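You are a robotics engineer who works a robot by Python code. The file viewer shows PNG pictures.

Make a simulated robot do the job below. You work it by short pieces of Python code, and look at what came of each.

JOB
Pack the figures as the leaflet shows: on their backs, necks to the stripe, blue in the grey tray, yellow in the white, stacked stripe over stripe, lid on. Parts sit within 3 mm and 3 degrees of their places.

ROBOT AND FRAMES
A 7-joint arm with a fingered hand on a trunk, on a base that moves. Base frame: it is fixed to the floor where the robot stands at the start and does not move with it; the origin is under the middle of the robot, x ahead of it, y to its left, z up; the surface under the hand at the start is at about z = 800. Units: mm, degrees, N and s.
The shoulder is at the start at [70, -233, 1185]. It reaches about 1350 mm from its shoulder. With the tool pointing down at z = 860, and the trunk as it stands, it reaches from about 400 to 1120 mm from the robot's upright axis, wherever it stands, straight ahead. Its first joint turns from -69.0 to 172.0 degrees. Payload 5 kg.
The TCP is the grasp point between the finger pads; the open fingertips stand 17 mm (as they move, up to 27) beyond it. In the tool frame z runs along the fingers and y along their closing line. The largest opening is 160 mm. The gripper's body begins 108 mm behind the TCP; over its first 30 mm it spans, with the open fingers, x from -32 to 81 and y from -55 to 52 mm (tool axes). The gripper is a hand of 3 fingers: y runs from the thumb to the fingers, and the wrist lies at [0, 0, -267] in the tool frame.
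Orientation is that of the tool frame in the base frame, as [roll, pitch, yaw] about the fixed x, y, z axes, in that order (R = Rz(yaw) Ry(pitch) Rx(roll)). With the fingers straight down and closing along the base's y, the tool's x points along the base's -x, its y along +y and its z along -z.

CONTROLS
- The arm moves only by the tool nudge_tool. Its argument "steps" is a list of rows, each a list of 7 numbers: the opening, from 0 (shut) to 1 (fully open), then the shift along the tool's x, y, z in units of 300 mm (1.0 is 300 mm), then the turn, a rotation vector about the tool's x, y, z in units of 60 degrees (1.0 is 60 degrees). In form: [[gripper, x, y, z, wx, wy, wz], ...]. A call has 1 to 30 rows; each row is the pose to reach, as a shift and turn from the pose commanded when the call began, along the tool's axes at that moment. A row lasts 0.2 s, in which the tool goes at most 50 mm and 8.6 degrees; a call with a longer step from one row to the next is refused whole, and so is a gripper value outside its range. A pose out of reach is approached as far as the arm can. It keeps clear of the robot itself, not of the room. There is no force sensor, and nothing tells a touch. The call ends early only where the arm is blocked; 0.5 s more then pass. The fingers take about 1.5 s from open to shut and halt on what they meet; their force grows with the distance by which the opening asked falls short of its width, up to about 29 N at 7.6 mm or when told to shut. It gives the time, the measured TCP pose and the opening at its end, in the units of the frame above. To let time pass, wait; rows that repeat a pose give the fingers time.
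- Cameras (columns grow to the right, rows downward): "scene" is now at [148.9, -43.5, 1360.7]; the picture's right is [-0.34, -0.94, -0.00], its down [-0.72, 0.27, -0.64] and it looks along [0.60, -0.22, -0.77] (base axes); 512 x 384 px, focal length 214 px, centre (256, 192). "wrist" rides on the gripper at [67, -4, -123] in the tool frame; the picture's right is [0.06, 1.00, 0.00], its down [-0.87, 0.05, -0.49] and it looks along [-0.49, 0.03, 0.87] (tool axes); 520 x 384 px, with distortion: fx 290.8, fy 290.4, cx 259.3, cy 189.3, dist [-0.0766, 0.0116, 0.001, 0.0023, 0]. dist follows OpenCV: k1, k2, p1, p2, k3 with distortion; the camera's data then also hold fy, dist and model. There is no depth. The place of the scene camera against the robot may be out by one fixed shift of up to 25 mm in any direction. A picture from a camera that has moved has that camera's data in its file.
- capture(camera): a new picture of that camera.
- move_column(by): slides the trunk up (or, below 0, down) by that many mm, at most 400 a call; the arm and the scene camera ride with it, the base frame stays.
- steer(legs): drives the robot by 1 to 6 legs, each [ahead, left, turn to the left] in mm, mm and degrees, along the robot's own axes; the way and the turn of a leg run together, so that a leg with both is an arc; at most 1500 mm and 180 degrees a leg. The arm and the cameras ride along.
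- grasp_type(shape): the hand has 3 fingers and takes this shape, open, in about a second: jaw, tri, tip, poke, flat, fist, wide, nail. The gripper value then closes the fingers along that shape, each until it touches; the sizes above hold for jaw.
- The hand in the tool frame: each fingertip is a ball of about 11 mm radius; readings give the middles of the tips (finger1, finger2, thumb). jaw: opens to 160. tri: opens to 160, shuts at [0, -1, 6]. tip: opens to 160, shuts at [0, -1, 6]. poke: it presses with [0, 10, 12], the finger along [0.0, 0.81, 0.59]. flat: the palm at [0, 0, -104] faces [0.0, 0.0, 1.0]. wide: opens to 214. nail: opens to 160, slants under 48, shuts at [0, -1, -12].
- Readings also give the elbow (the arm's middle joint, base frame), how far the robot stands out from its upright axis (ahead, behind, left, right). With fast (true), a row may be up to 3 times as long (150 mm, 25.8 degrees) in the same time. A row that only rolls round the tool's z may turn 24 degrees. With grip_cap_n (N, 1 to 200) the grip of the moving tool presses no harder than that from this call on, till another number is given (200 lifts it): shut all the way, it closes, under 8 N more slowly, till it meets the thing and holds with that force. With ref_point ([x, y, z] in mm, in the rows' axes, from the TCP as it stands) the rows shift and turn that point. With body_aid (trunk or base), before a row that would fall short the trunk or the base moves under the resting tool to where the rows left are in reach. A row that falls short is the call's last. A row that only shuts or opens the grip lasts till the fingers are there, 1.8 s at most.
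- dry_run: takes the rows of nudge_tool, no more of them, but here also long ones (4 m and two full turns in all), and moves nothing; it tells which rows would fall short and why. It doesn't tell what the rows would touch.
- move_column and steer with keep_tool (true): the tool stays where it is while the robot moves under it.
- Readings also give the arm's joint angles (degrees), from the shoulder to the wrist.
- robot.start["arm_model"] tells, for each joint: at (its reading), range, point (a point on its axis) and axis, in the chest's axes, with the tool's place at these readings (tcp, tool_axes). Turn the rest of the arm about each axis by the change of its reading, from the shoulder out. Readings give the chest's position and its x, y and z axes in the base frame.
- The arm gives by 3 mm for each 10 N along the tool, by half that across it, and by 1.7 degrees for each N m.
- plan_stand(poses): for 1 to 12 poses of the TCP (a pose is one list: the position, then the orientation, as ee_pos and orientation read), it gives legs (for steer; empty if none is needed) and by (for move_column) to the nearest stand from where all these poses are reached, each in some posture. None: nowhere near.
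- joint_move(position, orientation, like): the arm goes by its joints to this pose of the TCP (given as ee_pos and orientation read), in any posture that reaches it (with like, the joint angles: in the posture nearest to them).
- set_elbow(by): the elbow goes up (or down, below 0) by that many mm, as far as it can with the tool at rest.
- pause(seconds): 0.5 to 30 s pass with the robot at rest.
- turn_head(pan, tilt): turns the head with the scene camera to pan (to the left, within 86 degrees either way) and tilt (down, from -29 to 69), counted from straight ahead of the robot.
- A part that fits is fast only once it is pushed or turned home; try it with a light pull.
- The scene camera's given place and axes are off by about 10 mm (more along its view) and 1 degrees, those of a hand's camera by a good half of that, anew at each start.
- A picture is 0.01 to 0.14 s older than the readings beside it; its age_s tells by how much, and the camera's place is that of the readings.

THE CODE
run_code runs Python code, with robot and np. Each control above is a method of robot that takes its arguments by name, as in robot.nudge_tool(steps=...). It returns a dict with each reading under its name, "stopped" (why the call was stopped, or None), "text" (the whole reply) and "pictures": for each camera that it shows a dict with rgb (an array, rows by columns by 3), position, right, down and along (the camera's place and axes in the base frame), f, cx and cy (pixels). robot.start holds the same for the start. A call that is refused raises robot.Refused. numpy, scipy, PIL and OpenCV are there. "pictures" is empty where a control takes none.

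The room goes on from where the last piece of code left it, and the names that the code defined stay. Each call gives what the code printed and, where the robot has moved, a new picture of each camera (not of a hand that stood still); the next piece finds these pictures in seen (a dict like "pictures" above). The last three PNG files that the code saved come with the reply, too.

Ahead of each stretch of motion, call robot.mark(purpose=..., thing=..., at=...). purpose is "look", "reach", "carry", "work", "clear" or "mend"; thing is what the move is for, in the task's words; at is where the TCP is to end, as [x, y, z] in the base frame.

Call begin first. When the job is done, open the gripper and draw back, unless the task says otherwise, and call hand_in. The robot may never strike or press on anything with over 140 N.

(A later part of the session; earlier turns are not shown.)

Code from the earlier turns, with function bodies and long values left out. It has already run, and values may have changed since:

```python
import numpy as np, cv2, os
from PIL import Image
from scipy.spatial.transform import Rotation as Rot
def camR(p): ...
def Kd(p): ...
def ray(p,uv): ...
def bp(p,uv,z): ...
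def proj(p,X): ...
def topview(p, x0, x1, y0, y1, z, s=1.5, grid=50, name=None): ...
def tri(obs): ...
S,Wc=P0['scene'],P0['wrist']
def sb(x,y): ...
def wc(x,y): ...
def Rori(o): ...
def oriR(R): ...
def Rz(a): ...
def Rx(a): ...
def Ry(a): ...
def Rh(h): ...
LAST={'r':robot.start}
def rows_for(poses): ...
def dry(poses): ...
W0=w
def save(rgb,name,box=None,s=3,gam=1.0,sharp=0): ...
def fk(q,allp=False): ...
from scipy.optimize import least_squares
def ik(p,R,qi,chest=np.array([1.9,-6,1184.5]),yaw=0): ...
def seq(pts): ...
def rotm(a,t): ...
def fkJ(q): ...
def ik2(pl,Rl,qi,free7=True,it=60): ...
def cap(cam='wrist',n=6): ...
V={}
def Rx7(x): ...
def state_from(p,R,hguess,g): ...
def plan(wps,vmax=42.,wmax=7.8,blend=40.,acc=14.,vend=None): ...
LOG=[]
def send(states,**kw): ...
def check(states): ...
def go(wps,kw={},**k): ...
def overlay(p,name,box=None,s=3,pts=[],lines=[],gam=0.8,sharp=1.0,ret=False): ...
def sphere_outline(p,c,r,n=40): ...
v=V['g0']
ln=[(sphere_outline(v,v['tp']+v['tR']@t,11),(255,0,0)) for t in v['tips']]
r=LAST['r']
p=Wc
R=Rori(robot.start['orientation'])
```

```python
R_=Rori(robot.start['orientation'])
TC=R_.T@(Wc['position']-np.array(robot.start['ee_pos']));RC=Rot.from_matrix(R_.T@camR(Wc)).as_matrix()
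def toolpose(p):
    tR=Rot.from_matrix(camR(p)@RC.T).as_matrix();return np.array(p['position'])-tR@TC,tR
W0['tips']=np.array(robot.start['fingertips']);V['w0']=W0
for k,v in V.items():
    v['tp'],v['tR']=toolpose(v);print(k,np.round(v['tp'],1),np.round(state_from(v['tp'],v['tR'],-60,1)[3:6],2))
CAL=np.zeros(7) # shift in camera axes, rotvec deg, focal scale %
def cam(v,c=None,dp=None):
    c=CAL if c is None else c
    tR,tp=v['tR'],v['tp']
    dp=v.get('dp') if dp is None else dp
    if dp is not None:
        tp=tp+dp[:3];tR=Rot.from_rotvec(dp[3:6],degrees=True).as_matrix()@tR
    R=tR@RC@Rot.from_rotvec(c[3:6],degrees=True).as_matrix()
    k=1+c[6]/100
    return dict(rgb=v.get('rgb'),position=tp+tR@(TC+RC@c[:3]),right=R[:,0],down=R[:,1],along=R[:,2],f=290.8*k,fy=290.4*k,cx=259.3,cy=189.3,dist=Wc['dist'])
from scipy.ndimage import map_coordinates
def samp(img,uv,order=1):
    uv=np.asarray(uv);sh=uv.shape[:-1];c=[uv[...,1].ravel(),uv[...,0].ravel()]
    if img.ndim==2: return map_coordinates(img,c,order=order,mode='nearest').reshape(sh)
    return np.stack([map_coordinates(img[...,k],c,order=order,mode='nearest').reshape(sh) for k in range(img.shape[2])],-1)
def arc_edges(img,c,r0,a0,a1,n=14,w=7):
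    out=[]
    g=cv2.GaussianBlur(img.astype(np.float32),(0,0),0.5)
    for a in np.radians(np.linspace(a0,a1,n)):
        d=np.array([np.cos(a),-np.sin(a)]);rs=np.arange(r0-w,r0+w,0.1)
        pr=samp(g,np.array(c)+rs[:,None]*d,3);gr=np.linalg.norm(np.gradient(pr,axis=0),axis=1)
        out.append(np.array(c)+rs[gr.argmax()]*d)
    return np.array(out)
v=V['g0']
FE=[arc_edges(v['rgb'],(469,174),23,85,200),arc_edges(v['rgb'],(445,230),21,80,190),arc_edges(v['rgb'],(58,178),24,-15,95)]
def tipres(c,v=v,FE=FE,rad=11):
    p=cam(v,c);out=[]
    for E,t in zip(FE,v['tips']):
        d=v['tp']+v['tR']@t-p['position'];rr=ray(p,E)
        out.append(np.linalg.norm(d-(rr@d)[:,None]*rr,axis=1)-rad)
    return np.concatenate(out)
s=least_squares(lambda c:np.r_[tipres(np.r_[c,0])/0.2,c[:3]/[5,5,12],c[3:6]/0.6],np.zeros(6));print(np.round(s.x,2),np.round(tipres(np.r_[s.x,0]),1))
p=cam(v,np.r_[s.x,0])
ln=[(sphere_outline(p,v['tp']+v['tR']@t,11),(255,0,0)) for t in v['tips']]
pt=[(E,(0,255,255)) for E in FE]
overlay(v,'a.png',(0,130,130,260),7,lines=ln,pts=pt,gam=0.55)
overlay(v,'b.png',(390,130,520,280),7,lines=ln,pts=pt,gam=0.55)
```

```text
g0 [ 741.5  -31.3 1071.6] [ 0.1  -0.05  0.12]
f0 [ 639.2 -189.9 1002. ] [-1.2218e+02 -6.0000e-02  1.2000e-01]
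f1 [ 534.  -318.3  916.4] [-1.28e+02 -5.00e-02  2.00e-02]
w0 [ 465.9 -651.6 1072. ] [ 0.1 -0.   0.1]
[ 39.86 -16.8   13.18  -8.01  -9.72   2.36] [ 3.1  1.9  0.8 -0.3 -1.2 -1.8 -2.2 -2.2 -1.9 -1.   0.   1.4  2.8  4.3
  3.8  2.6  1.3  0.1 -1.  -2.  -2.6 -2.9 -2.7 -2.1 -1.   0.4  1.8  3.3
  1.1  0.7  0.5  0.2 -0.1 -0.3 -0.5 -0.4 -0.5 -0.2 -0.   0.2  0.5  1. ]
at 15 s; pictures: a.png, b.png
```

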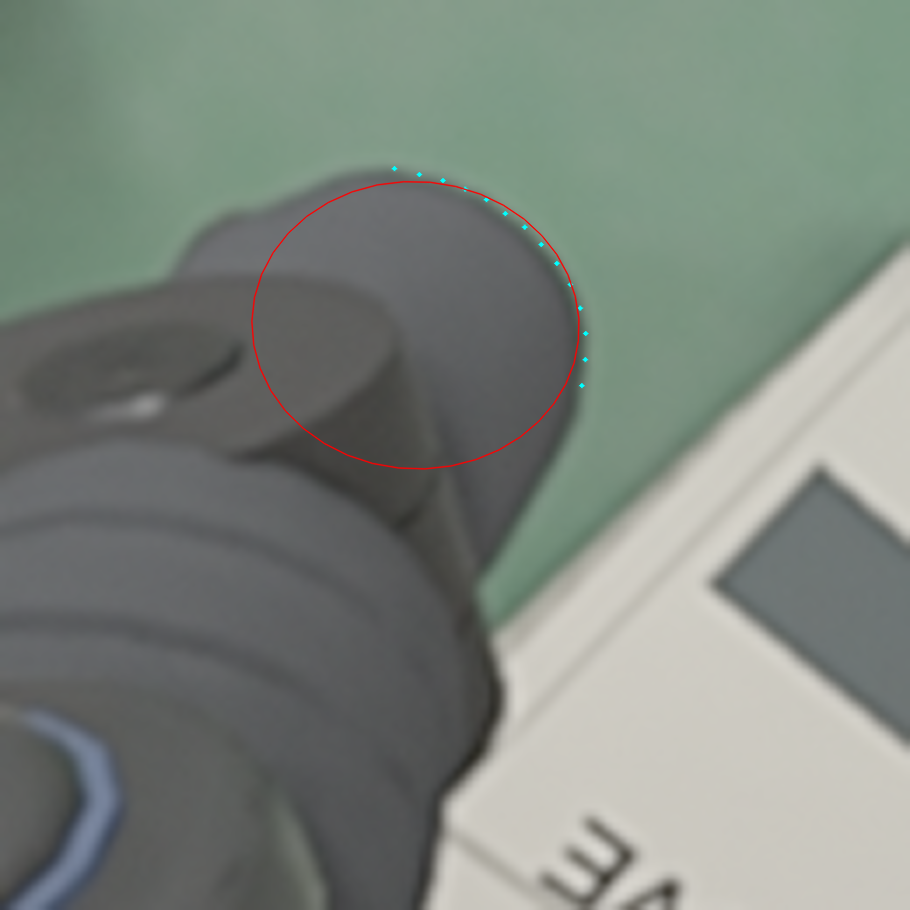

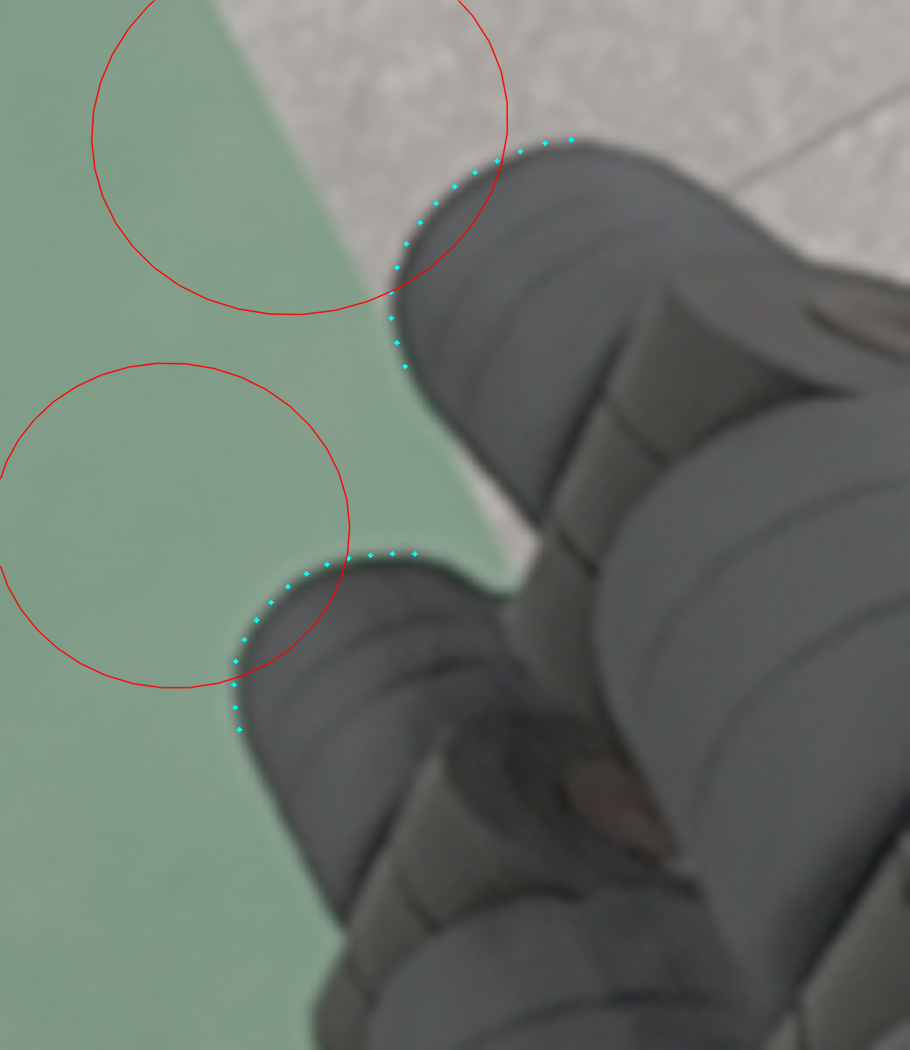

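```python
s=least_squares(lambda c:np.r_[tipres(np.r_[c,0])/0.3,c[:3]/[5,5,12],c[3:6]/0.6],np.array([0,-3,17,0,0,0.]));print(np.round(s.x,2),np.round(tipres(np.r_[s.x,0]),1))
c_tip=np.r_[s.x,0]
p=cam(v,np.r_[s.x,0])
ln=[(sphere_outline(p,v['tp']+v['tR']@t,11),(255,0,0)) for t in v['tips']]
A=overlay(v,None,(0,130,130,280),5,lines=ln,pts=pt,gam=0.55,ret=True)
B=overlay(v,None,(390,130,520,280),5,lines=ln,pts=pt,gam=0.55,ret=True)
Image.fromarray(np.hstack([A,B])).save('a.png')
def gridview(p,name,box,s,step=10,gam=0.8,sharp=1.0,**k):
    a=overlay(p,None,box,s,gam=gam,sharp=sharp,ret=True,**k)
    box=(max(0,int(box[0])),max(0,int(box[1])),int(box[2]),int(box[3]))
    for u in range((box[0]//step+1)*step,box[2],step):
        x=int((u-box[0]+.5)*s);cv2.line(a,(x,0),(x,8),(255,255,0),1);cv2.putText(a,str(u),(x-12,20),0,0.38,(255,255,0),1)
    for w in range((box[1]//step+1)*step,box[3],step):
        y=int((w-box[1]+.5)*s);cv2.line(a,(0,y),(8,y),(255,255,0),1);cv2.putText(a,str(w),(10,y+4),0,0.38,(255,255,0),1)
    if name: Image.fromarray(a).save(name)
    return a
gridview(V['f1'],'b.png',(90,220,370,360),5)
gridview(V['f0'],'c.png',(110,180,335,365),6);
```

```text
[-3.24 -6.12 21.26  0.09  0.35 -0.79] [-0.2 -0.1 -0.1 -0.1 -0.   0.   0.1  0.1  0.1  0.1  0.1  0.  -0.2 -0.3
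 -0.2 -0.2 -0.1  0.   0.1  0.2  0.1  0.1  0.1  0.1  0.1 -0.1 -0.2 -0.3
  0.   0.   0.1  0.1  0.  -0.1 -0.1 -0.1 -0.2 -0.  -0.   0.   0.1  0.3]
at 15 s; pictures: a.png, b.png, c.png
```

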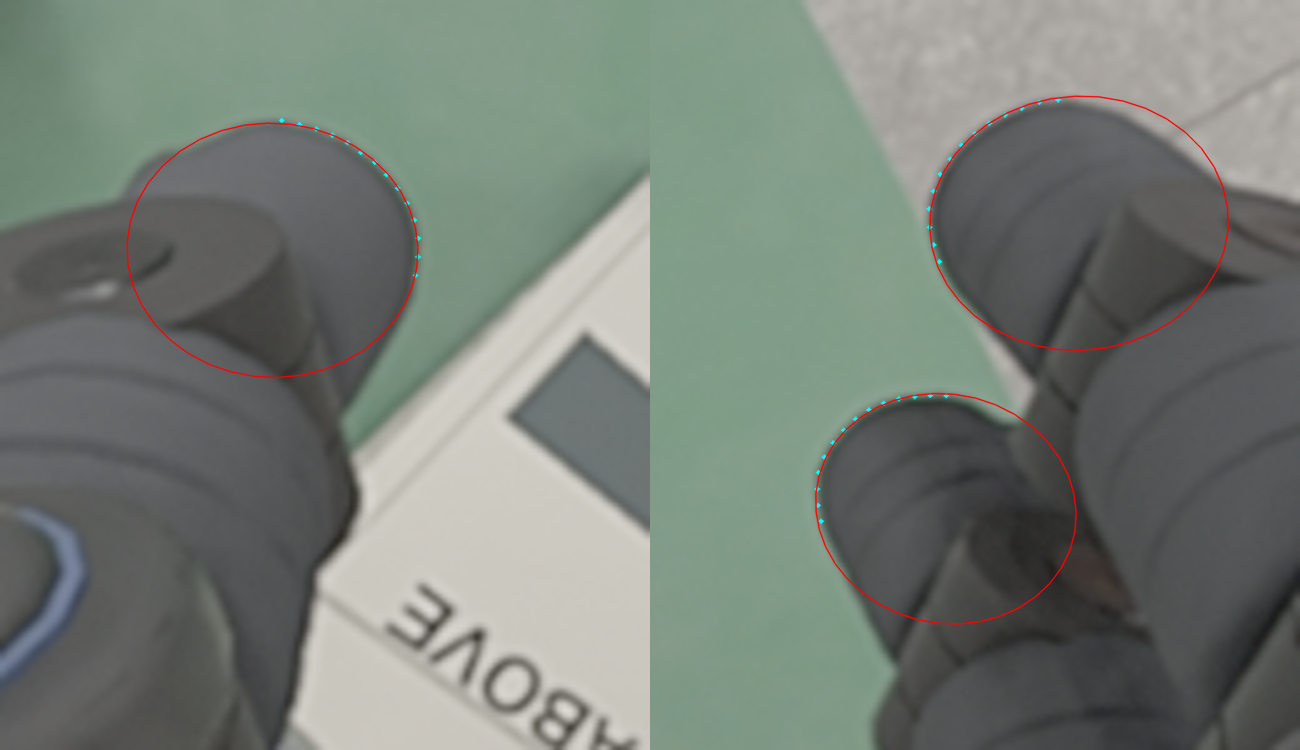

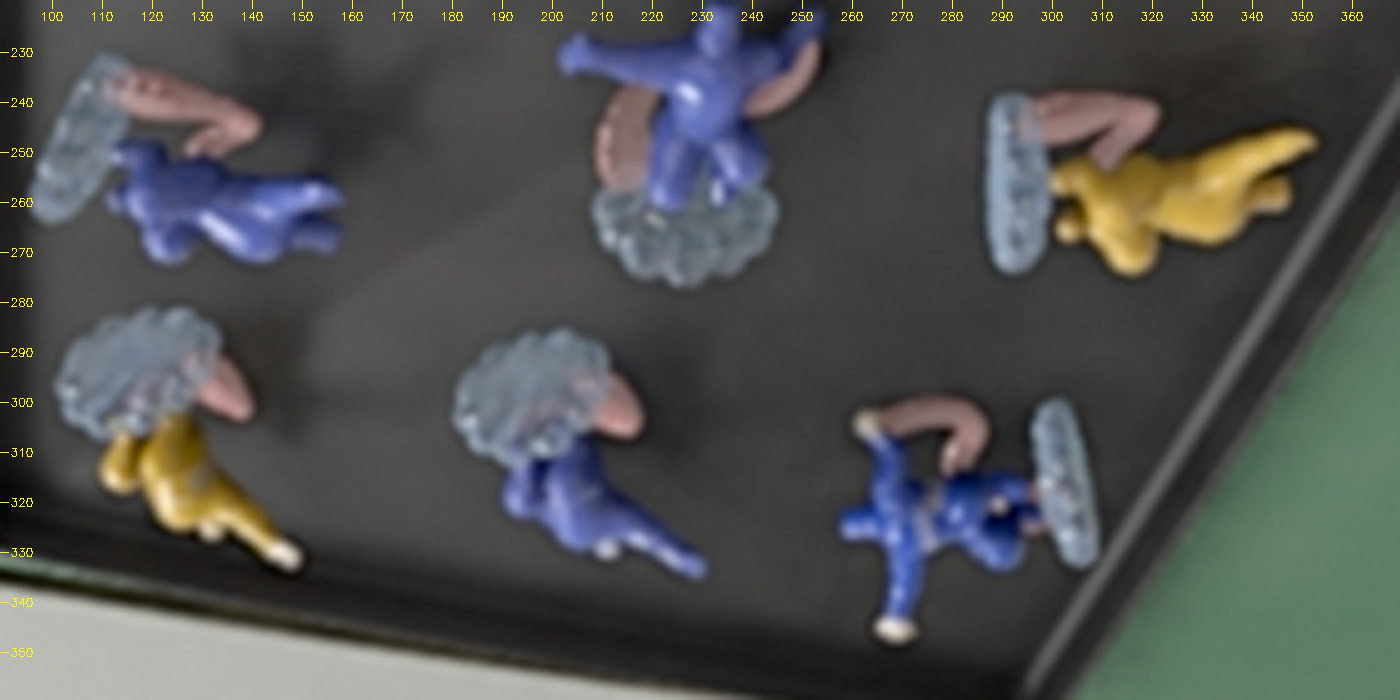

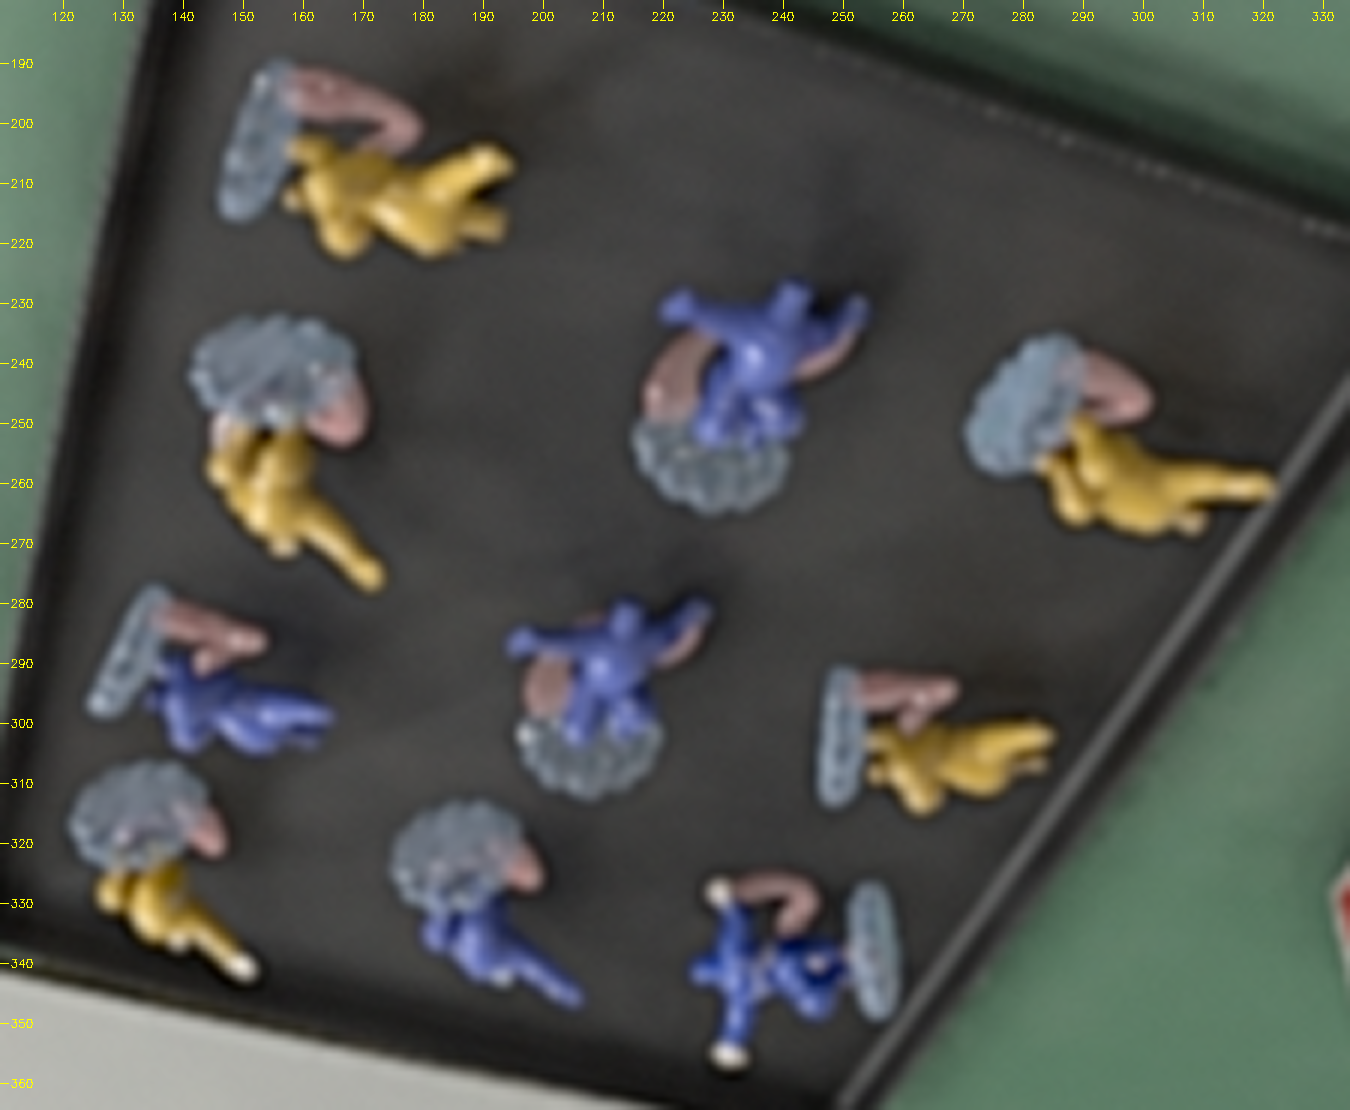

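```python
def uvc(box,s,X,Y): return (box[0]+(X+.5)/s-.5,box[1]+(Y+.5)/s-.5)
KP=[]
def add(view,box,s,d):
    for fig,kk in d.items():
        for k,xy in kk.items(): KP.append((view,fig,k,np.array(uvc(box,s,*xy))))
add('f1',(100,40),4,dict(Y3=dict(H=(316,88),N=(348,222),S=(293,290)),B1=dict(H=(562,283),N=(697,272),S=(764,326)),Y1=dict(H=(1254,479),N=(1160,556),S=(1043,567)),Y4=dict(H=(246,694),N=(157,682)),B2=dict(H=(422,763),N=(538,724),S=(607,740)),Y2=dict(H=(995,833),N=(988,877))))
add('f1',(90,220),5,dict(B4=dict(H=(328,196),N=(335,238)),Y5=dict(H=(287,556),N=(212,531)),B5=dict(H=(694,566),N=(609,549)),B3=dict(H=(895,630),N=(845,523),S=(866,425))))
add('f0',(110,180),6,dict(Y3=dict(H=(495,163),N=(503,222)),B1=dict(H=(678,308),N=(795,286),S=(858,310)),Y1=dict(H=(1258,487),N=(1192,524)),Y4=dict(H=(371,574),N=(284,547)),B2=dict(H=(520,641),N=(628,605),S=(700,610)),Y2=dict(H=(1040,737)),B4=dict(H=(320,715)),Y5=dict(H=(241,967),N=(178,942)),B5=dict(H=(571,995),N=(502,977)),B3=dict(H=(729,1053),N=(697,972),S=(719,892))))
add('w0',(350,0),8,dict(B3=dict(H=(280,360),N=(395,385),S=(428,497)),B5=dict(H=(630,210),N=(652,30)),B2=dict(H=(1222,793))))
add('w0',(370,100),8,dict(B2=dict(N=(885,95),S=(728,98)),Y2=dict(H=(375,483),N=(235,403),S=(190,272)),Y1=dict(H=(490,885),N=(418,758),S=(440,637))))
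FN=['B1','B2','B3','B4','B5','Y1','Y2','Y3','Y4','Y5']
F0=dict(B1=(528,-329,45),B2=(447,-392,50),B3=(425,-495,170),B4=(365,-340,-60),B5=(368,-456,-110),Y1=(589,-386,-70),Y2=(520,-440,-40),Y3=(487,-249,-50),Y4=(430,-300,-120),Y5=(300,-400,-120))
def f2w(P,X):
    return np.asarray(X,float)@Rz(P[2]).T+np.array([P[0],P[1],0])
VN=['w0','f0','f1']
def unpack(x):
    c=np.r_[x[:6],0];sh=dict(N=np.array([25,0,x[6]]),H=np.array([x[7],x[8],x[9]]),S=x[10:13]);sh['S']=np.array([x[10],x[11],x[12]])
    return c,sh,dict(zip(FN,x[13:43].reshape(10,3))),dict(zip(VN,x[43:].reshape(-1,6)))
def res(x,usetip=0):
    c,sh,F,dp=unpack(x);cs={k:cam(V[k],c,dp[k]) for k in VN}
    r=[(proj(cs[v],f2w(F[f],sh[k]))-uv)/0.6 for v,f,k,uv in KP]
    r+=[c[:3]/[5,5,10],c[3:6]/0.6,[(sh['H'][0]-20)/1]]
    for k in VN: r.append(dp[k]/([2,2,.5,.1,.1,.2] if k=='w0' else [.4,.4,.4,.07,.07,.07]))
    return np.concatenate(r)
x0=np.r_[np.zeros(6),830,20,25,850,15,-20,815,np.array([F0[f] for f in FN]).ravel(),np.zeros(18)]
s=least_squares(res,x0,loss='soft_l1');c,sh,F,dp=unpack(s.x)
sd=np.sqrt(np.diag(np.linalg.inv(s.jac.T@s.jac)))
print(np.round(c,2),np.round(sd[:6],2),'tool shift',np.round(RC@c[:3],1));print(sh,np.round(sd[6:13],1));print({k:np.round(v,1).tolist() for k,v in F.items()});print({k:np.round(v,2).tolist() for k,v in dp.items()})
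rr=res(s.x)[:2*len(KP)].reshape(-1,2)*.6;print(rr.std(0))
for k,q in zip(KP,rr):
    if np.abs(q).max()>1: print(k[:3],np.round(q,1))
```

```text
[-2.09  2.75  6.81  0.31  0.21 -0.23  0.  ] [1.76 4.84 8.75 0.19 0.2  0.28] tool shift [-5.9 -1.7  4.6]
{'N': array([ 25.        ,   0.        , 835.56631923]), 'H': array([ 19.99999937,  22.34204181, 847.04497815]), 'S': array([ 14.93998525, -16.65203663, 823.82006876])} [9.9 1.  0.4 9.9 0.9 0.6 9.9]
{'B1': [530.3, -327.7, 41.6], 'B2': [452.6, -390.0, 46.7], 'B3': [432.1, -505.6, 162.6], 'B4': [364.9, -351.8, -62.5], 'B5': [368.4, -452.0, -108.4], 'Y1': [584.5, -385.5, -67.5], 'Y2': [509.0, -450.0, -34.6], 'Y3': [487.8, -252.3, -48.1], 'Y4': [425.1, -298.4, -125.1], 'Y5': [300.4, -400.4, -116.8]}
{'w0': [0.26, -0.22, -0.13, -0.02, 0.01, 0.03], 'f0': [0.13, 0.04, -0.09, 0.02, -0.02, 0.04], 'f1': [-0.15, -0.03, 0.18, -0.02, 0.01, -0.04]}
[0.35345754 0.30308613]
at 15 s; pictures: none, as the robot has not moved
```

```python
CAL=c.copy();FIG=F
def edgefit(v,A,B,z,n=30,w=5,ch=None):
    """find image edge near world segment A-B at height z; return pixel points"""
    p=cam(v);t=np.linspace(0,1,n)[:,None];X=np.c_[np.array(A)*(1-t)+np.array(B)*t,np.full(n,z)]
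    return proj(p,X)
gridview(V['g0'],'a.png',(105,145,165,195),12,step=5)
gridview(V['f0'],'b.png',(460,0,520,45),12,step=5)
A=gridview(V['f0'],None,(320,310,400,384),8,step=5);B=gridview(V['w0'],None,(265,155,345,229),8,step=5)
Image.fromarray(np.hstack([A,B])).save('c.png')
```

```text
at 15 s; pictures: a.png, b.png, c.png
```

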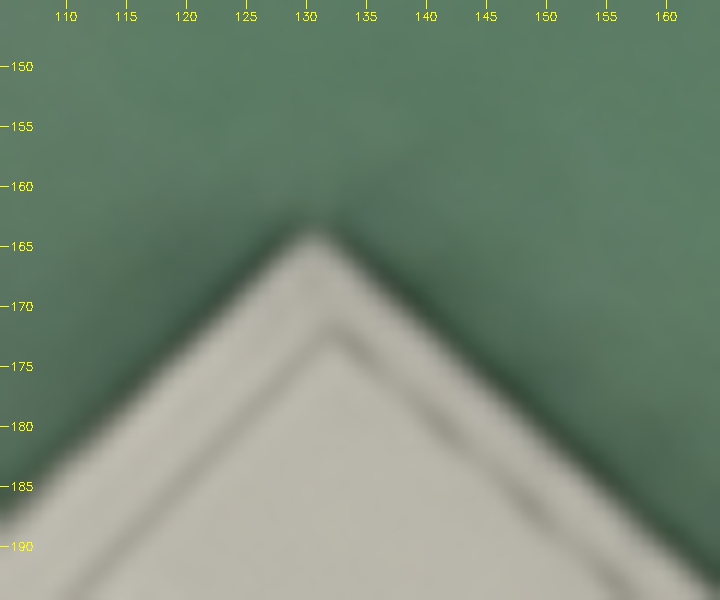

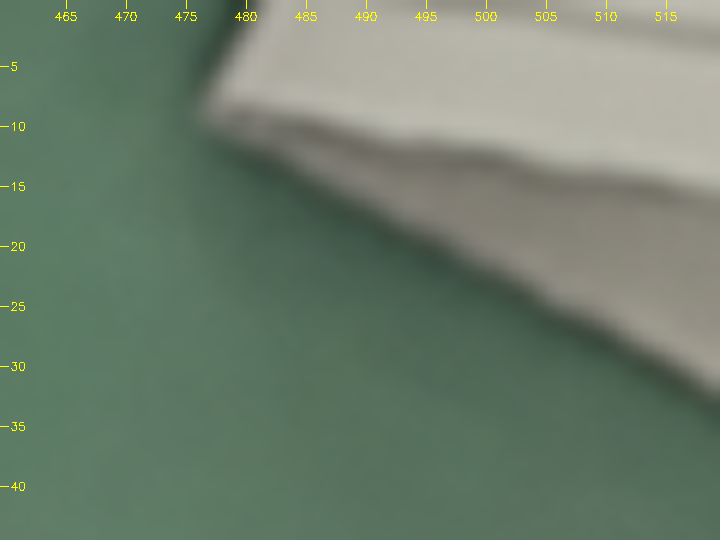

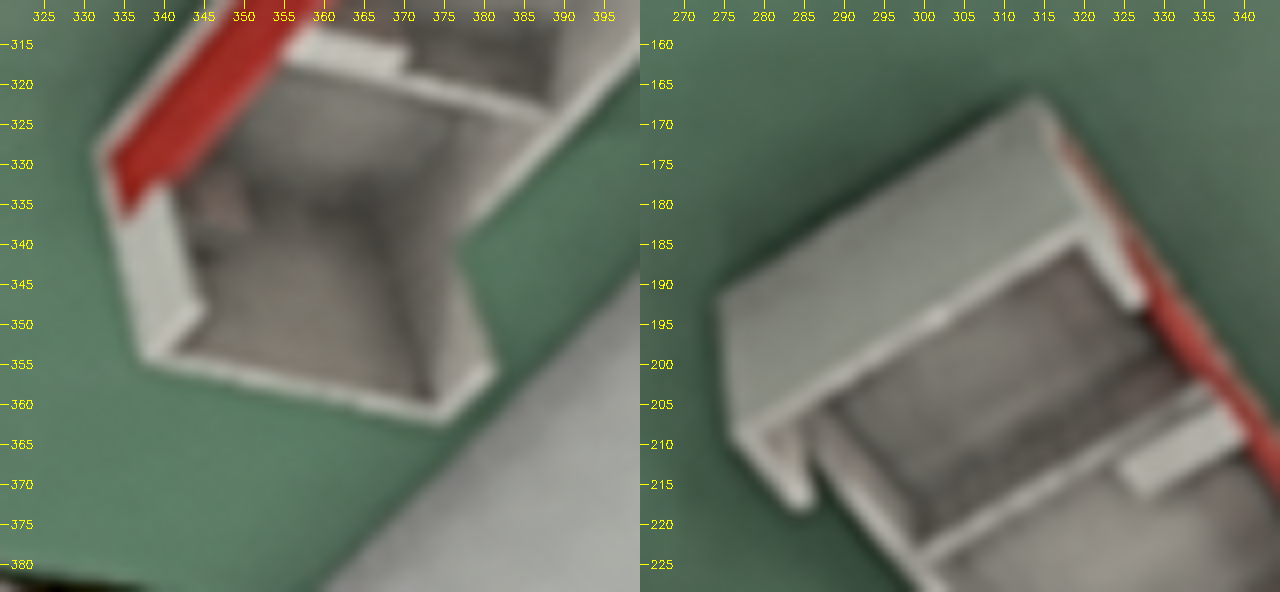

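```python
C={k:cam(v) for k,v in V.items()}
print('leaflet',tri([(C['g0'],(130.5,163)),(C['f0'],(476,9))]))
print('white bottom',tri([(C['f0'],(331.3,328.5)),(C['w0'],(314,166))]))
print('white top stripe',tri([(C['f0'],(336.8,354.8)),(C['w0'],(320.5,180.8))]))
print('white top far',tri([(C['f0'],(375.3,363)),(C['w0'],(275.5,209))]))
print('white post end far',tri([(C['f0'],(382,356)),(C['w0'],(284,219))]))
print('white div1 far',tri([(C['f0'],(390.5,324)),(C['w0'],(299,224.5))]))
print('block',tri([(C['f0'],(371,315.5)),(C['w0'],(327.5,216.5))]))
# table front edge and right edge
def edge_pts(img,a,b,n=25,w=5):
    a=np.array(a,float);b=np.array(b,float);d=(b-a)/np.linalg.norm(b-a);nn=np.array([-d[1],d[0]]);out=[]
    g=cv2.GaussianBlur(img.astype(np.float32),(0,0),0.6)
    for t in np.linspace(0,1,n):
        c=a+(b-a)*t;rs=np.arange(-w,w,0.1);pr=samp(g,c+rs[:,None]*nn);pr=cv2.GaussianBlur(pr,(1,0),0,sigmaY=5) if False else pr
        from scipy.ndimage import gaussian_filter1d as gf
        gr=np.linalg.norm(gf(pr,6,axis=0,order=1,mode='nearest'),axis=1);out.append(c+rs[gr.argmax()]*nn)
    return np.array(out)
E=dict(g0=edge_pts(V['g0']['rgb'],(352,8),(452,195)),f0=edge_pts(V['f0']['rgb'],(86,20),(78,320)),f1=edge_pts(V['f1']['rgb'],(1,95),(10,165)))
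for z in (795,805,815,825):
    o=[]
    for k,e in E.items():
        X=bp(C[k],e,z);o.append((k,np.round(np.median(X[:,0]*0.663-X[:,1]*0.749),1),np.round(np.polyfit(X[:,0]*0.749+X[:,1]*0.663,X[:,0]*0.663-X[:,1]*0.749,1),3)))
    print(z,o)
```

```text
leaflet (array([ 858.46899613, -210.11497445,  814.28612471]), [array([-0.3,  0.3]), array([-0.7, -0.1])])
white bottom (array([ 567.26323233, -569.53470561,  821.70253388]), [array([-0., -0.]), array([-0.,  0.])])
white top stripe (array([ 566.54591656, -568.98956143,  867.54851097]), [array([0.1, 0. ]), array([ 0.1, -0.1])])
white top far (array([ 611.75958984, -621.53817686,  868.26866968]), [array([0.1, 0.1]), array([ 0.1, -0.2])])
white post end far (array([ 626.70913685, -608.46595899,  868.10228354]), [array([0.4, 0.1]), array([ 0.2, -0.4])])
white div1 far (array([ 657.07983696, -580.94068721,  838.71028548]), [array([-0.6, -0.2]), array([-0.2,  0.6])])
block (array([ 637.23089708, -541.69544065,  841.45844001]), [array([-0., -0.]), array([-0.,  0.])])
795 [('g0', np.float64(372.1), array([-2.40000e-02,  3.87912e+02])), ('f0', np.float64(379.8), array([-2.20000e-02,  3.82616e+02])), ('f1', np.float64(373.2), array([-1.60000e-02,  3.74878e+02]))]
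805 [('g0', np.float64(374.8), array([-2.40000e-02,  3.90505e+02])), ('f0', np.float64(384.8), array([-2.20000e-02,  3.87813e+02])), ('f1', np.float64(381.6), array([-1.60000e-02,  3.83368e+02]))]
815 [('g0', np.float64(377.5), array([-2.40000e-02,  3.93099e+02])), ('f0', np.float64(389.8), array([-2.2000e-02,  3.9301e+02])), ('f1', np.float64(390.0), array([-1.60000e-02,  3.91857e+02]))]
825 [('g0', np.float64(380.2), array([-2.40000e-02,  3.95692e+02])), ('f0', np.float64(394.8), array([-2.20000e-02,  3.98207e+02])), ('f1', np.float64(398.4), array([-1.60000e-02,  4.00347e+02]))]
at 15 s; pictures: none, as the robot has not moved
```

```python
VN=['w0','f0','f1','g0']
XP={'leaf':[('g0',(130.5,163)),('f0',(476,9))],'wb':[('f0',(331.3,328.5)),('w0',(314,166))],'wt':[('f0',(336.8,354.8)),('w0',(320.5,180.8))],'wt2':[('f0',(375.3,363)),('w0',(275.5,209))]}
def res(x):
    c,sh,F,dp=unpack(x[:-3]);c[6]=x[-1];cs={k:cam(V[k],c,dp[k]) for k in VN}
    r=[(proj(cs[v],f2w(F[f],sh[k]))-uv)/0.45 for v,f,k,uv in KP]
    for k,o in XP.items():
        X,_=tri([(cs[v],uv) for v,uv in o]);r+=[(proj(cs[v],X)-uv)/0.45 for v,uv in o]
        if k=='leaf': r.append([(X[2]-800.5)/3])
    r+=[c[:3]/[5,5,15],c[3:6]/0.6,[(sh['H'][0]-20)/1,c[6]/1.0,(x[-2]-10.5)/1,x[-3]]]
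    r.append(tipres(c,V['g0'],FE,x[-2])/2.0)
    for k in VN: r.append(dp[k]/([2,2,.5,.1,.1,.2] if k=='w0' else [.4,.4,.4,.07,.07,.07]))
    return np.concatenate(r)
x0=np.r_[s.x,np.zeros(6),0,10.5,0];x0[:3]=RC.T@np.array([-5.5,-2,19.5]);x0[[6,9,12]]-=15
s2=least_squares(res,x0);c,sh,F,dp=unpack(s2.x[:-3]);c[6]=s2.x[-1]
sd=np.sqrt(np.diag(np.linalg.inv(s2.jac.T@s2.jac)))
print(np.round(c,2),np.round(sd[:6],2),sd[-1],'tool shift',np.round(RC@c[:3],1),'rad',s2.x[-2]);print(sh);print({k:np.round(v,1).tolist() for k,v in F.items()});print({k:np.round(v,2).tolist() for k,v in dp.items()})
print(np.round(tipres(c,V['g0'],FE,s2.x[-2]),1))
CAL=c.copy();FIG={k:v.copy() for k,v in F.items()};SH=sh
for k in VN: V[k]['dp']=dp[k]
C={k:cam(v) for k,v in V.items()}
for k,o in XP.items(): print(k,tri([(C[v],uv) for v,uv in o]))
for k in ('f1','f0','w0'):
    im=V[k]['rgb']
    for nm,uv in dict(f1=dict(bg=(200,150),blue=(262,128),yel=(160,88),pink=(241,148),cloud=(252,172)),f0=dict(bg=(200,250),blue=(236,238),yel=(178,215),pink=(221,243),cloud=(156,240)),w0=dict(bg=(420,70),blue=(445,12),yel=(410,143),pink=(372,72),cloud=(428,122)))[k].items(): print(k,nm,np.round(im[uv[1],uv[0]]))
import importlib
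print([ (m,importlib.util.find_spec(m) is not None) for m in ('torch','numba','skimage','sklearn','matplotlib','jax')],os.cpu_count())
```

```text
[-3.17 -5.43 20.43  0.28  0.3  -0.33  0.19] [0.71 0.88 1.83 0.13 0.13 0.13] 0.3975028275591981 tool shift [-5.5 -2.8 20.5] rad 10.575116720785198
{'N': array([ 25.        ,   0.        , 819.16141677]), 'H': array([ 20.00000337,  22.35650014, 830.67361271]), 'S': array([ 14.96448766, -16.67494383, 807.42780402])}
{'B1': [529.9, -327.4, 41.8], 'B2': [452.1, -389.9, 46.7], 'B3': [431.9, -505.7, 162.7], 'B4': [364.4, -351.9, -62.3], 'B5': [368.0, -452.2, -108.3], 'Y1': [584.1, -385.2, -67.5], 'Y2': [508.7, -449.9, -34.6], 'Y3': [487.2, -252.0, -48.1], 'Y4': [424.4, -298.3, -124.9], 'Y5': [300.1, -400.7, -116.9]}
{'w0': [0.39, 0.55, -0.19, -0.02, 0.03, 0.04], 'f0': [0.07, 0.18, -0.03, 0.02, -0.0, 0.04], 'f1': [-0.07, -0.25, 0.18, -0.05, -0.0, -0.06], 'g0': [-0.01, 0.04, -0.02, 0.01, 0.0, 0.0]}
[-0.8 -0.7 -0.7 -0.7 -0.6 -0.5 -0.4 -0.3 -0.1  0.   0.2  0.2  0.2  0.2
 -0.8 -0.8 -0.7 -0.5 -0.4 -0.3 -0.2 -0.1  0.   0.2  0.3  0.3  0.3  0.3
  0.   0.1  0.2  0.3  0.3  0.3  0.3  0.4  0.4  0.6  0.7  0.8  0.9  1.2]
leaf (array([ 856.84482437, -208.5049979 ,  800.87415007]), [array([ 0., -0.]), array([0.1, 0. ])])
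wb (array([ 567.58377169, -569.49872601,  804.88290667]), [array([-0.1, -0. ]), array([-0.1,  0.1])])
wt (array([ 566.85218913, -568.96091927,  850.78329349]), [array([0.1, 0. ]), array([ 0. , -0.1])])
wt2 (array([ 612.25418027, -621.40501503,  851.494622  ]), [array([0.1, 0. ]), array([ 0. , -0.1])])
f1 bg [53. 53. 52.]
f1 blue [127. 138. 204.]
f1 yel [191. 152.  64.]
f1 pink [106.  84.  82.]
f1 cloud [ 84.  97. 109.]
f0 bg [44. 44. 44.]
f0 blue [109. 120. 187.]
f0 yel [189. 151.  66.]
f0 pink [108.  83.  81.]
f0 cloud [ 93. 103. 116.]
w0 bg [48. 48. 46.]
w0 blue [ 80.  90. 151.]
w0 yel [174. 138.  57.]
w0 pink [107.  77.  75.]
w0 cloud [ 85.  95. 105.]
[('torch', False), ('numba', False), ('skimage', False), ('sklearn', False), ('matplotlib', False), ('jax', False)] 2
at 15 s; pictures: none, as the robot has not moved
```

```python
def fgscore(rgb):
    a=np.asarray(rgb,np.float32);R_,G_,B_=a[...,0],a[...,1],a[...,2]
    lum=a.mean(-1)
    bg=cv2.medianBlur(np.clip(cv2.erode(lum,np.ones((9,9))),0,255).astype(np.uint8),31).astype(np.float32)
    blue=(B_-(R_+G_)/2)/38;yel=((R_+G_)/2-B_)/45;pink=(R_-(G_+B_)/2)/13;br=(lum-bg-6)/27
    return np.maximum.reduce([blue,yel*(R_>G_),np.minimum(pink,(lum-bg+5)/15)*(G_-B_<12),br])
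for k in ('f1','f0','w0'): V[k]['fg']=fgscore(V[k]['rgb'])
Image.fromarray(cv2.resize(np.clip(V['f1']['fg'][30:370,80:440]*128,0,255).astype(np.uint8),None,fx=3,fy=3,interpolation=cv2.INTER_CUBIC)).save('c.png')
gx=np.arange(-45,36,1.);gy=np.arange(-34,35,1.);gz=np.arange(798,846,1.)
G=np.stack(np.meshgrid(gx,gy,gz,indexing='ij'),-1)
OBS=[('f1',f) for f in FN]+[('f0',f) for f in FN]+[('w0',f) for f in ('B3','Y2','B2')]
def carve(OBS,FIG):
    vals=[]
    for k,f in OBS:
        uv=proj(cam(V[k]),f2w(FIG[f],G.reshape(-1,3)))
        s=samp(V[k]['fg'],uv);s[(uv[:,0]<0)|(uv[:,0]>519)|(uv[:,1]<0)|(uv[:,1]>383)]=3
        vals.append(s)
    vals=np.sort(np.array(vals),0)
    return vals[1:3].mean(0).reshape(G.shape[:3])
Hs=carve(OBS,FIG);occ=Hs>0.9
import scipy.ndimage as ndi
lab,n=ndi.label(occ);sz=ndi.sum(occ,lab,range(1,n+1));print(sorted(sz)[-4:])
def showhull(occ,name,s=9):
    import colorsys
    def depthimg(o,axis,rev,vals):
        oo=np.flip(o,axis) if rev else o
        d=oo.argmax(axis);m=oo.any(axis)
        im=cv2.applyColorMap(np.clip(255-d*255/min(o.shape[axis],60),0,255).astype(np.uint8),cv2.COLORMAP_TURBO)[...,::-1].copy();im[~m]=0
        return im
    top=depthimg(occ,2,True,gz).transpose(1,0,2)[::-1]   # x right,y up
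    side=depthimg(occ,1,False,gy).transpose(1,0,2)[::-1] # x right, z up, from -y
    end=depthimg(occ,0,True,gx).transpose(1,0,2)[::-1] # y right, z up, from +x
    def up(im,xv,yv):
        im=cv2.resize(im,None,fx=s,fy=s,interpolation=cv2.INTER_NEAREST)
        for i,x in enumerate(xv):
            if x%10==0: cv2.line(im,(i*s+s//2,0),(i*s+s//2,im.shape[0]),(120,120,120),1);cv2.putText(im,str(int(x)),(i*s+6,12),0,0.4,(255,255,255),1)
        for i,y in enumerate(yv[::-1]):
            if y%10==0: cv2.line(im,(0,i*s+s//2),(im.shape[1],i*s+s//2),(120,120,120),1);cv2.putText(im,str(int(y)),(2,i*s),0,0.4,(255,255,255),1)
        return im
    t,sd_,e=up(top,gx,gy),up(side,gx,gz),up(end,gy,gz)
    bot=up(depthimg(occ,2,False,gz).transpose(1,0,2)[::-1],gx,gy)
    Wd=t.shape[1]*2;out=np.zeros((t.shape[0]+sd_.shape[0],Wd,3),np.uint8)
    out[:t.shape[0],:t.shape[1]]=t;out[:t.shape[0],t.shape[1]:]=bot;out[t.shape[0]:,:sd_.shape[1]]=sd_;out[t.shape[0]:,t.shape[1]:t.shape[1]+e.shape[1]]=e
    Image.fromarray(out).save(name)
showhull(occ,'a.png')
```

```text
[np.float64(1.0), np.float64(2.0), np.float64(2.0), np.float64(16834.0)]
at 15 s; pictures: c.png, a.png
```

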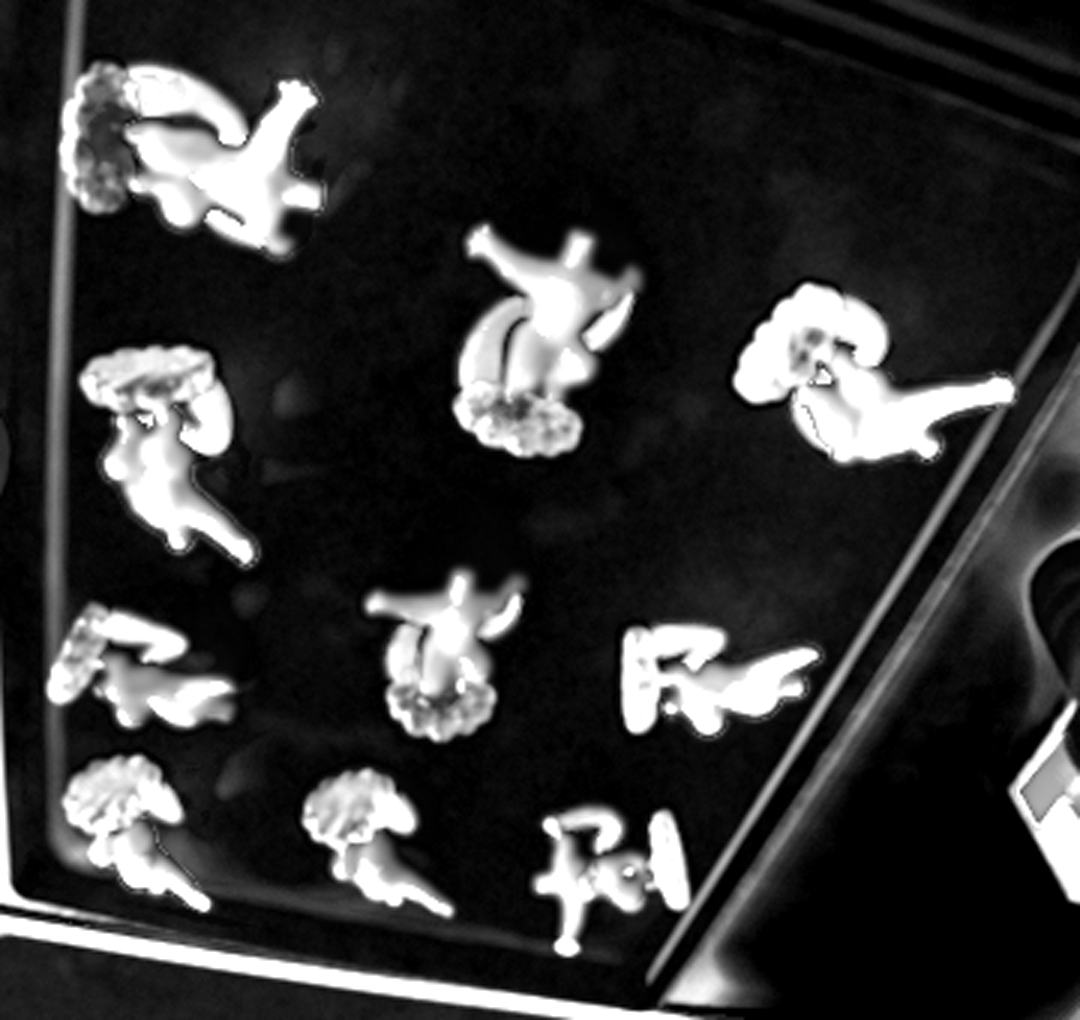

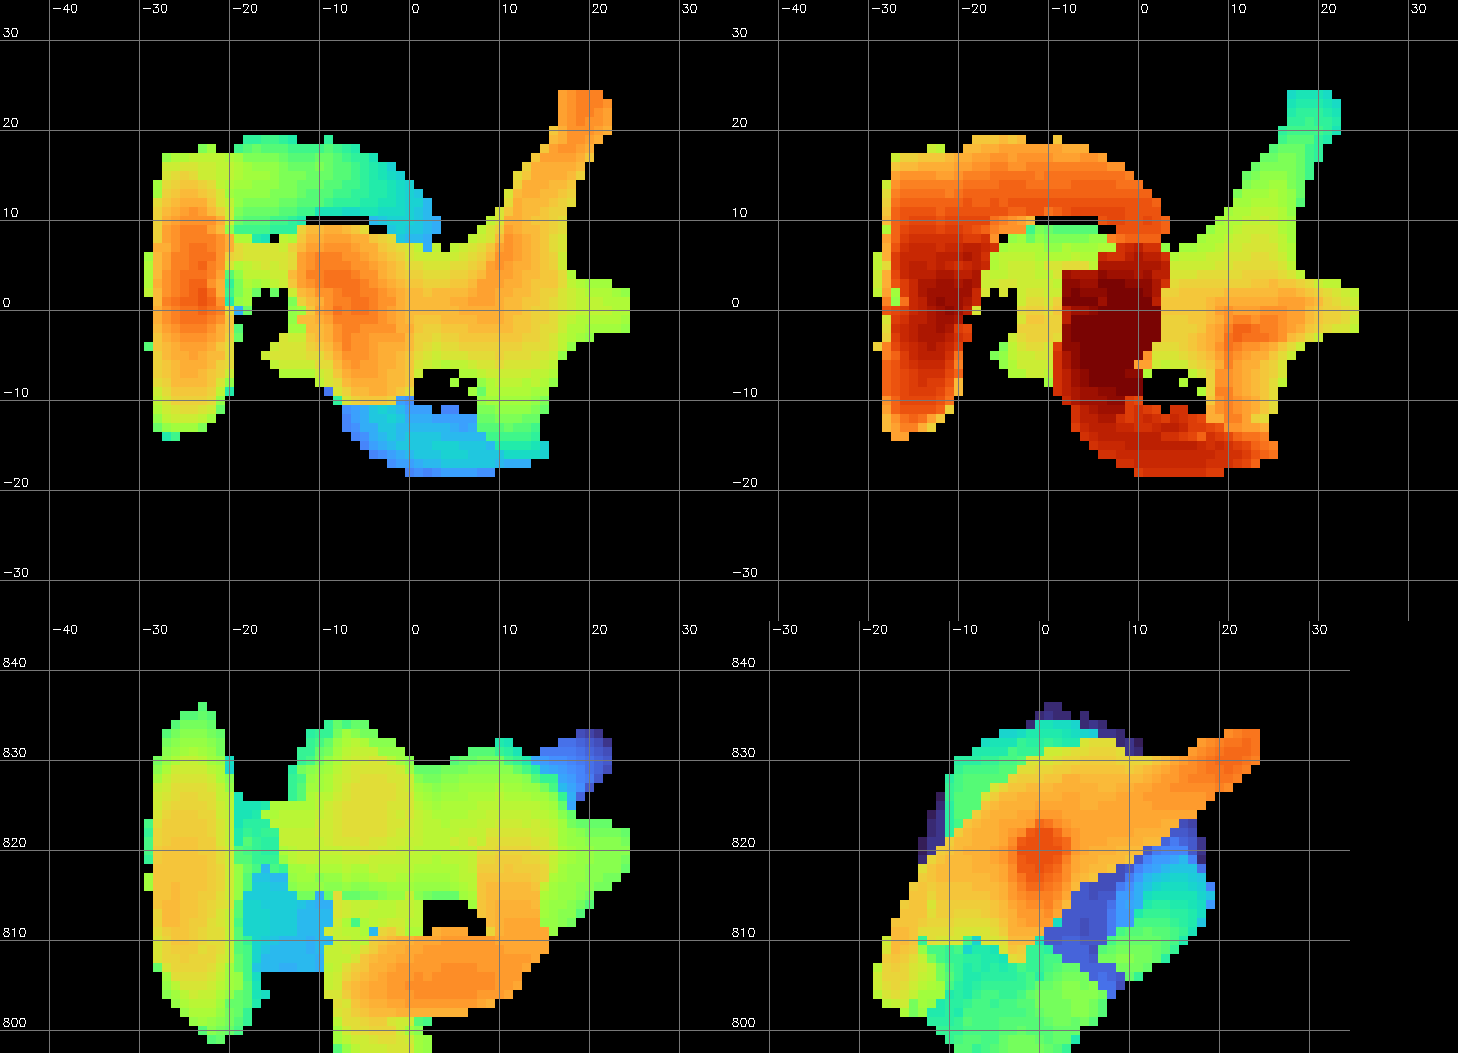

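```python
# tray frame: x toward the stripe, y along the tray (block side +y), z absolute from the body's bottom
TP=dict(L=297.,W=69.5,t=3.,td=3.,fl=3.,hw=17.,hs=19.,hd=17.,hk=20.,he=46.,lp=20.,bw=7.,bl=24.,ts=3.)
def tray_boxes(T):
    L,W,t=T['L']/2,T['W']/2,T['t'];B=[]
    B.append(('floor',[-W,-L,0],[W,L,T['fl']]))
    B.append(('wall',[-W,-L+t,T['fl']],[-W+t,L-t,T['hw']]))
    B.append(('stripe',[W-t,-L+t,T['fl']],[W+.02,L-t,T['hs']]))
    for s in (-1,1):
        y0,y1=sorted((s*L,s*(L-t)));B.append(('end%d'%s,[-W,y0,T['fl']],[W,y1,T['he']]))
        y0,y1=sorted((s*(L-T['lp']),s*(L-t)))
        B.append(('end%d'%s,[-W,y0,T['hw']],[-W+t,y1,T['he']]));B.append(('end%d'%s,[W-t,y0,T['hs']],[W,y1,T['he']]))
    pitch=(2*L-2*t+T['td'])/5
    for i in range(5):
        y1=-L+t+pitch*(i+1)-T['td']
        if i<4: B.append(('div',[-W+t,y1,T['fl']],[W-t,y1+T['td'],T['hd']]))
        B.append(('block',[W-t-T['bl'],y1-T['bw'],T['fl']],[W-t,y1,T['hk']]))
    return B
def poseR(P):
    R=Rz(P[3])
    if len(P)>4: R=R@Rot.from_rotvec([P[4],P[5],0],degrees=True).as_matrix()
    return R
def t2w(P,X): return np.asarray(X,float)@poseR(P).T+np.array(P[:3])
def box_edges(B):
    out=[]
    for nm,a,b in B:
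        c=np.array([[x,y,z] for x in (a[0],b[0]) for y in (a[1],b[1]) for z in (a[2],b[2])])
        for i in range(8):
            for j in (1,2,4):
                if not i&j: out.append((c[i],c[i|j]))
    return out
def cast(o,d,B):
    best=np.full(len(d),np.inf,np.float32);idx=np.full(len(d),-1,np.int16)
    inv=(1/np.where(np.abs(d)<1e-9,1e-9,d)).astype(np.float32)
    for k,(nm,a,b) in enumerate(B):
        t0=(np.array(a)-o).astype(np.float32)*inv;t1=(np.array(b)-o).astype(np.float32)*inv
        lo=np.minimum(t0,t1);hi=np.maximum(t0,t1)
        tn=np.maximum(np.maximum(lo[:,0],lo[:,1]),lo[:,2]);tf=np.minimum(np.minimum(hi[:,0],hi[:,1]),hi[:,2])
        m=np.nonzero((tn<tf)&(tn<best)&(tn>0))[0];best[m]=tn[m];idx[m]=k*3+lo[m].argmax(1)
    return best,idx
def wire(p,P,B,col=(255,255,0),extra=[]):
    R=poseR(P);o=R.T@(p['position']-np.array(P[:3]));ln=[]
    for a,b in box_edges(B):
        n=max(3,int(np.linalg.norm(b-a)/2));X=np.linspace(a,b,n);d=X-o;L=np.linalg.norm(d,axis=1)
        tt,_=cast(o,d/L[:,None],B+extra);vis=tt>L-0.4
        uv=proj(p,t2w(P,X));lab,nl=ndi.label(vis)
        for i in range(1,nl+1):
            if (lab==i).sum()>1: ln.append((uv[lab==i],col))
    return ln
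hW=np.degrees(np.arctan2(-568.96+621.4,566.85-612.25))
PW=np.r_[np.array([589.55,-595.2])-Rz(hW)[:2,1]*148.5,805,hW];print(PW)
PG=np.array([728,15,800,-62.])
a=bp(C['g0'],uvc((220,0),6,577,1075),846);b=bp(C['g0'],uvc((220,0),6,880,942),846);print(a,b,np.linalg.norm(a-b))
hG=np.degrees(np.arctan2(*(a-b)[[1,0]]));PG=np.r_[((a+b)/2)[:2]-Rz(hG)[:2,1]*148.5,800,hG];print(PG)
B=tray_boxes(TP)
overlay(V['w0'],'a.png',(260,155,420,330),6,lines=wire(C['w0'],PW,B))
overlay(V['g0'],'b.png',(220,0,380,190),6,lines=wire(C['g0'],PG,B),gam=.7)
overlay(V['f0'],'c.png',(60,0,220,70),8,lines=wire(C['f0'],PG,B),gam=.6)
```

```text
[ 701.82067426 -498.00151389  805.          130.88442029]
[842.00026359  45.78996173 846.        ] [807.25771562 103.14494892 846.        ] 67.0569846798095
[697.61439691  -2.47111265 800.         -58.79478679]
at 15 s; pictures: a.png, b.png, c.png
```

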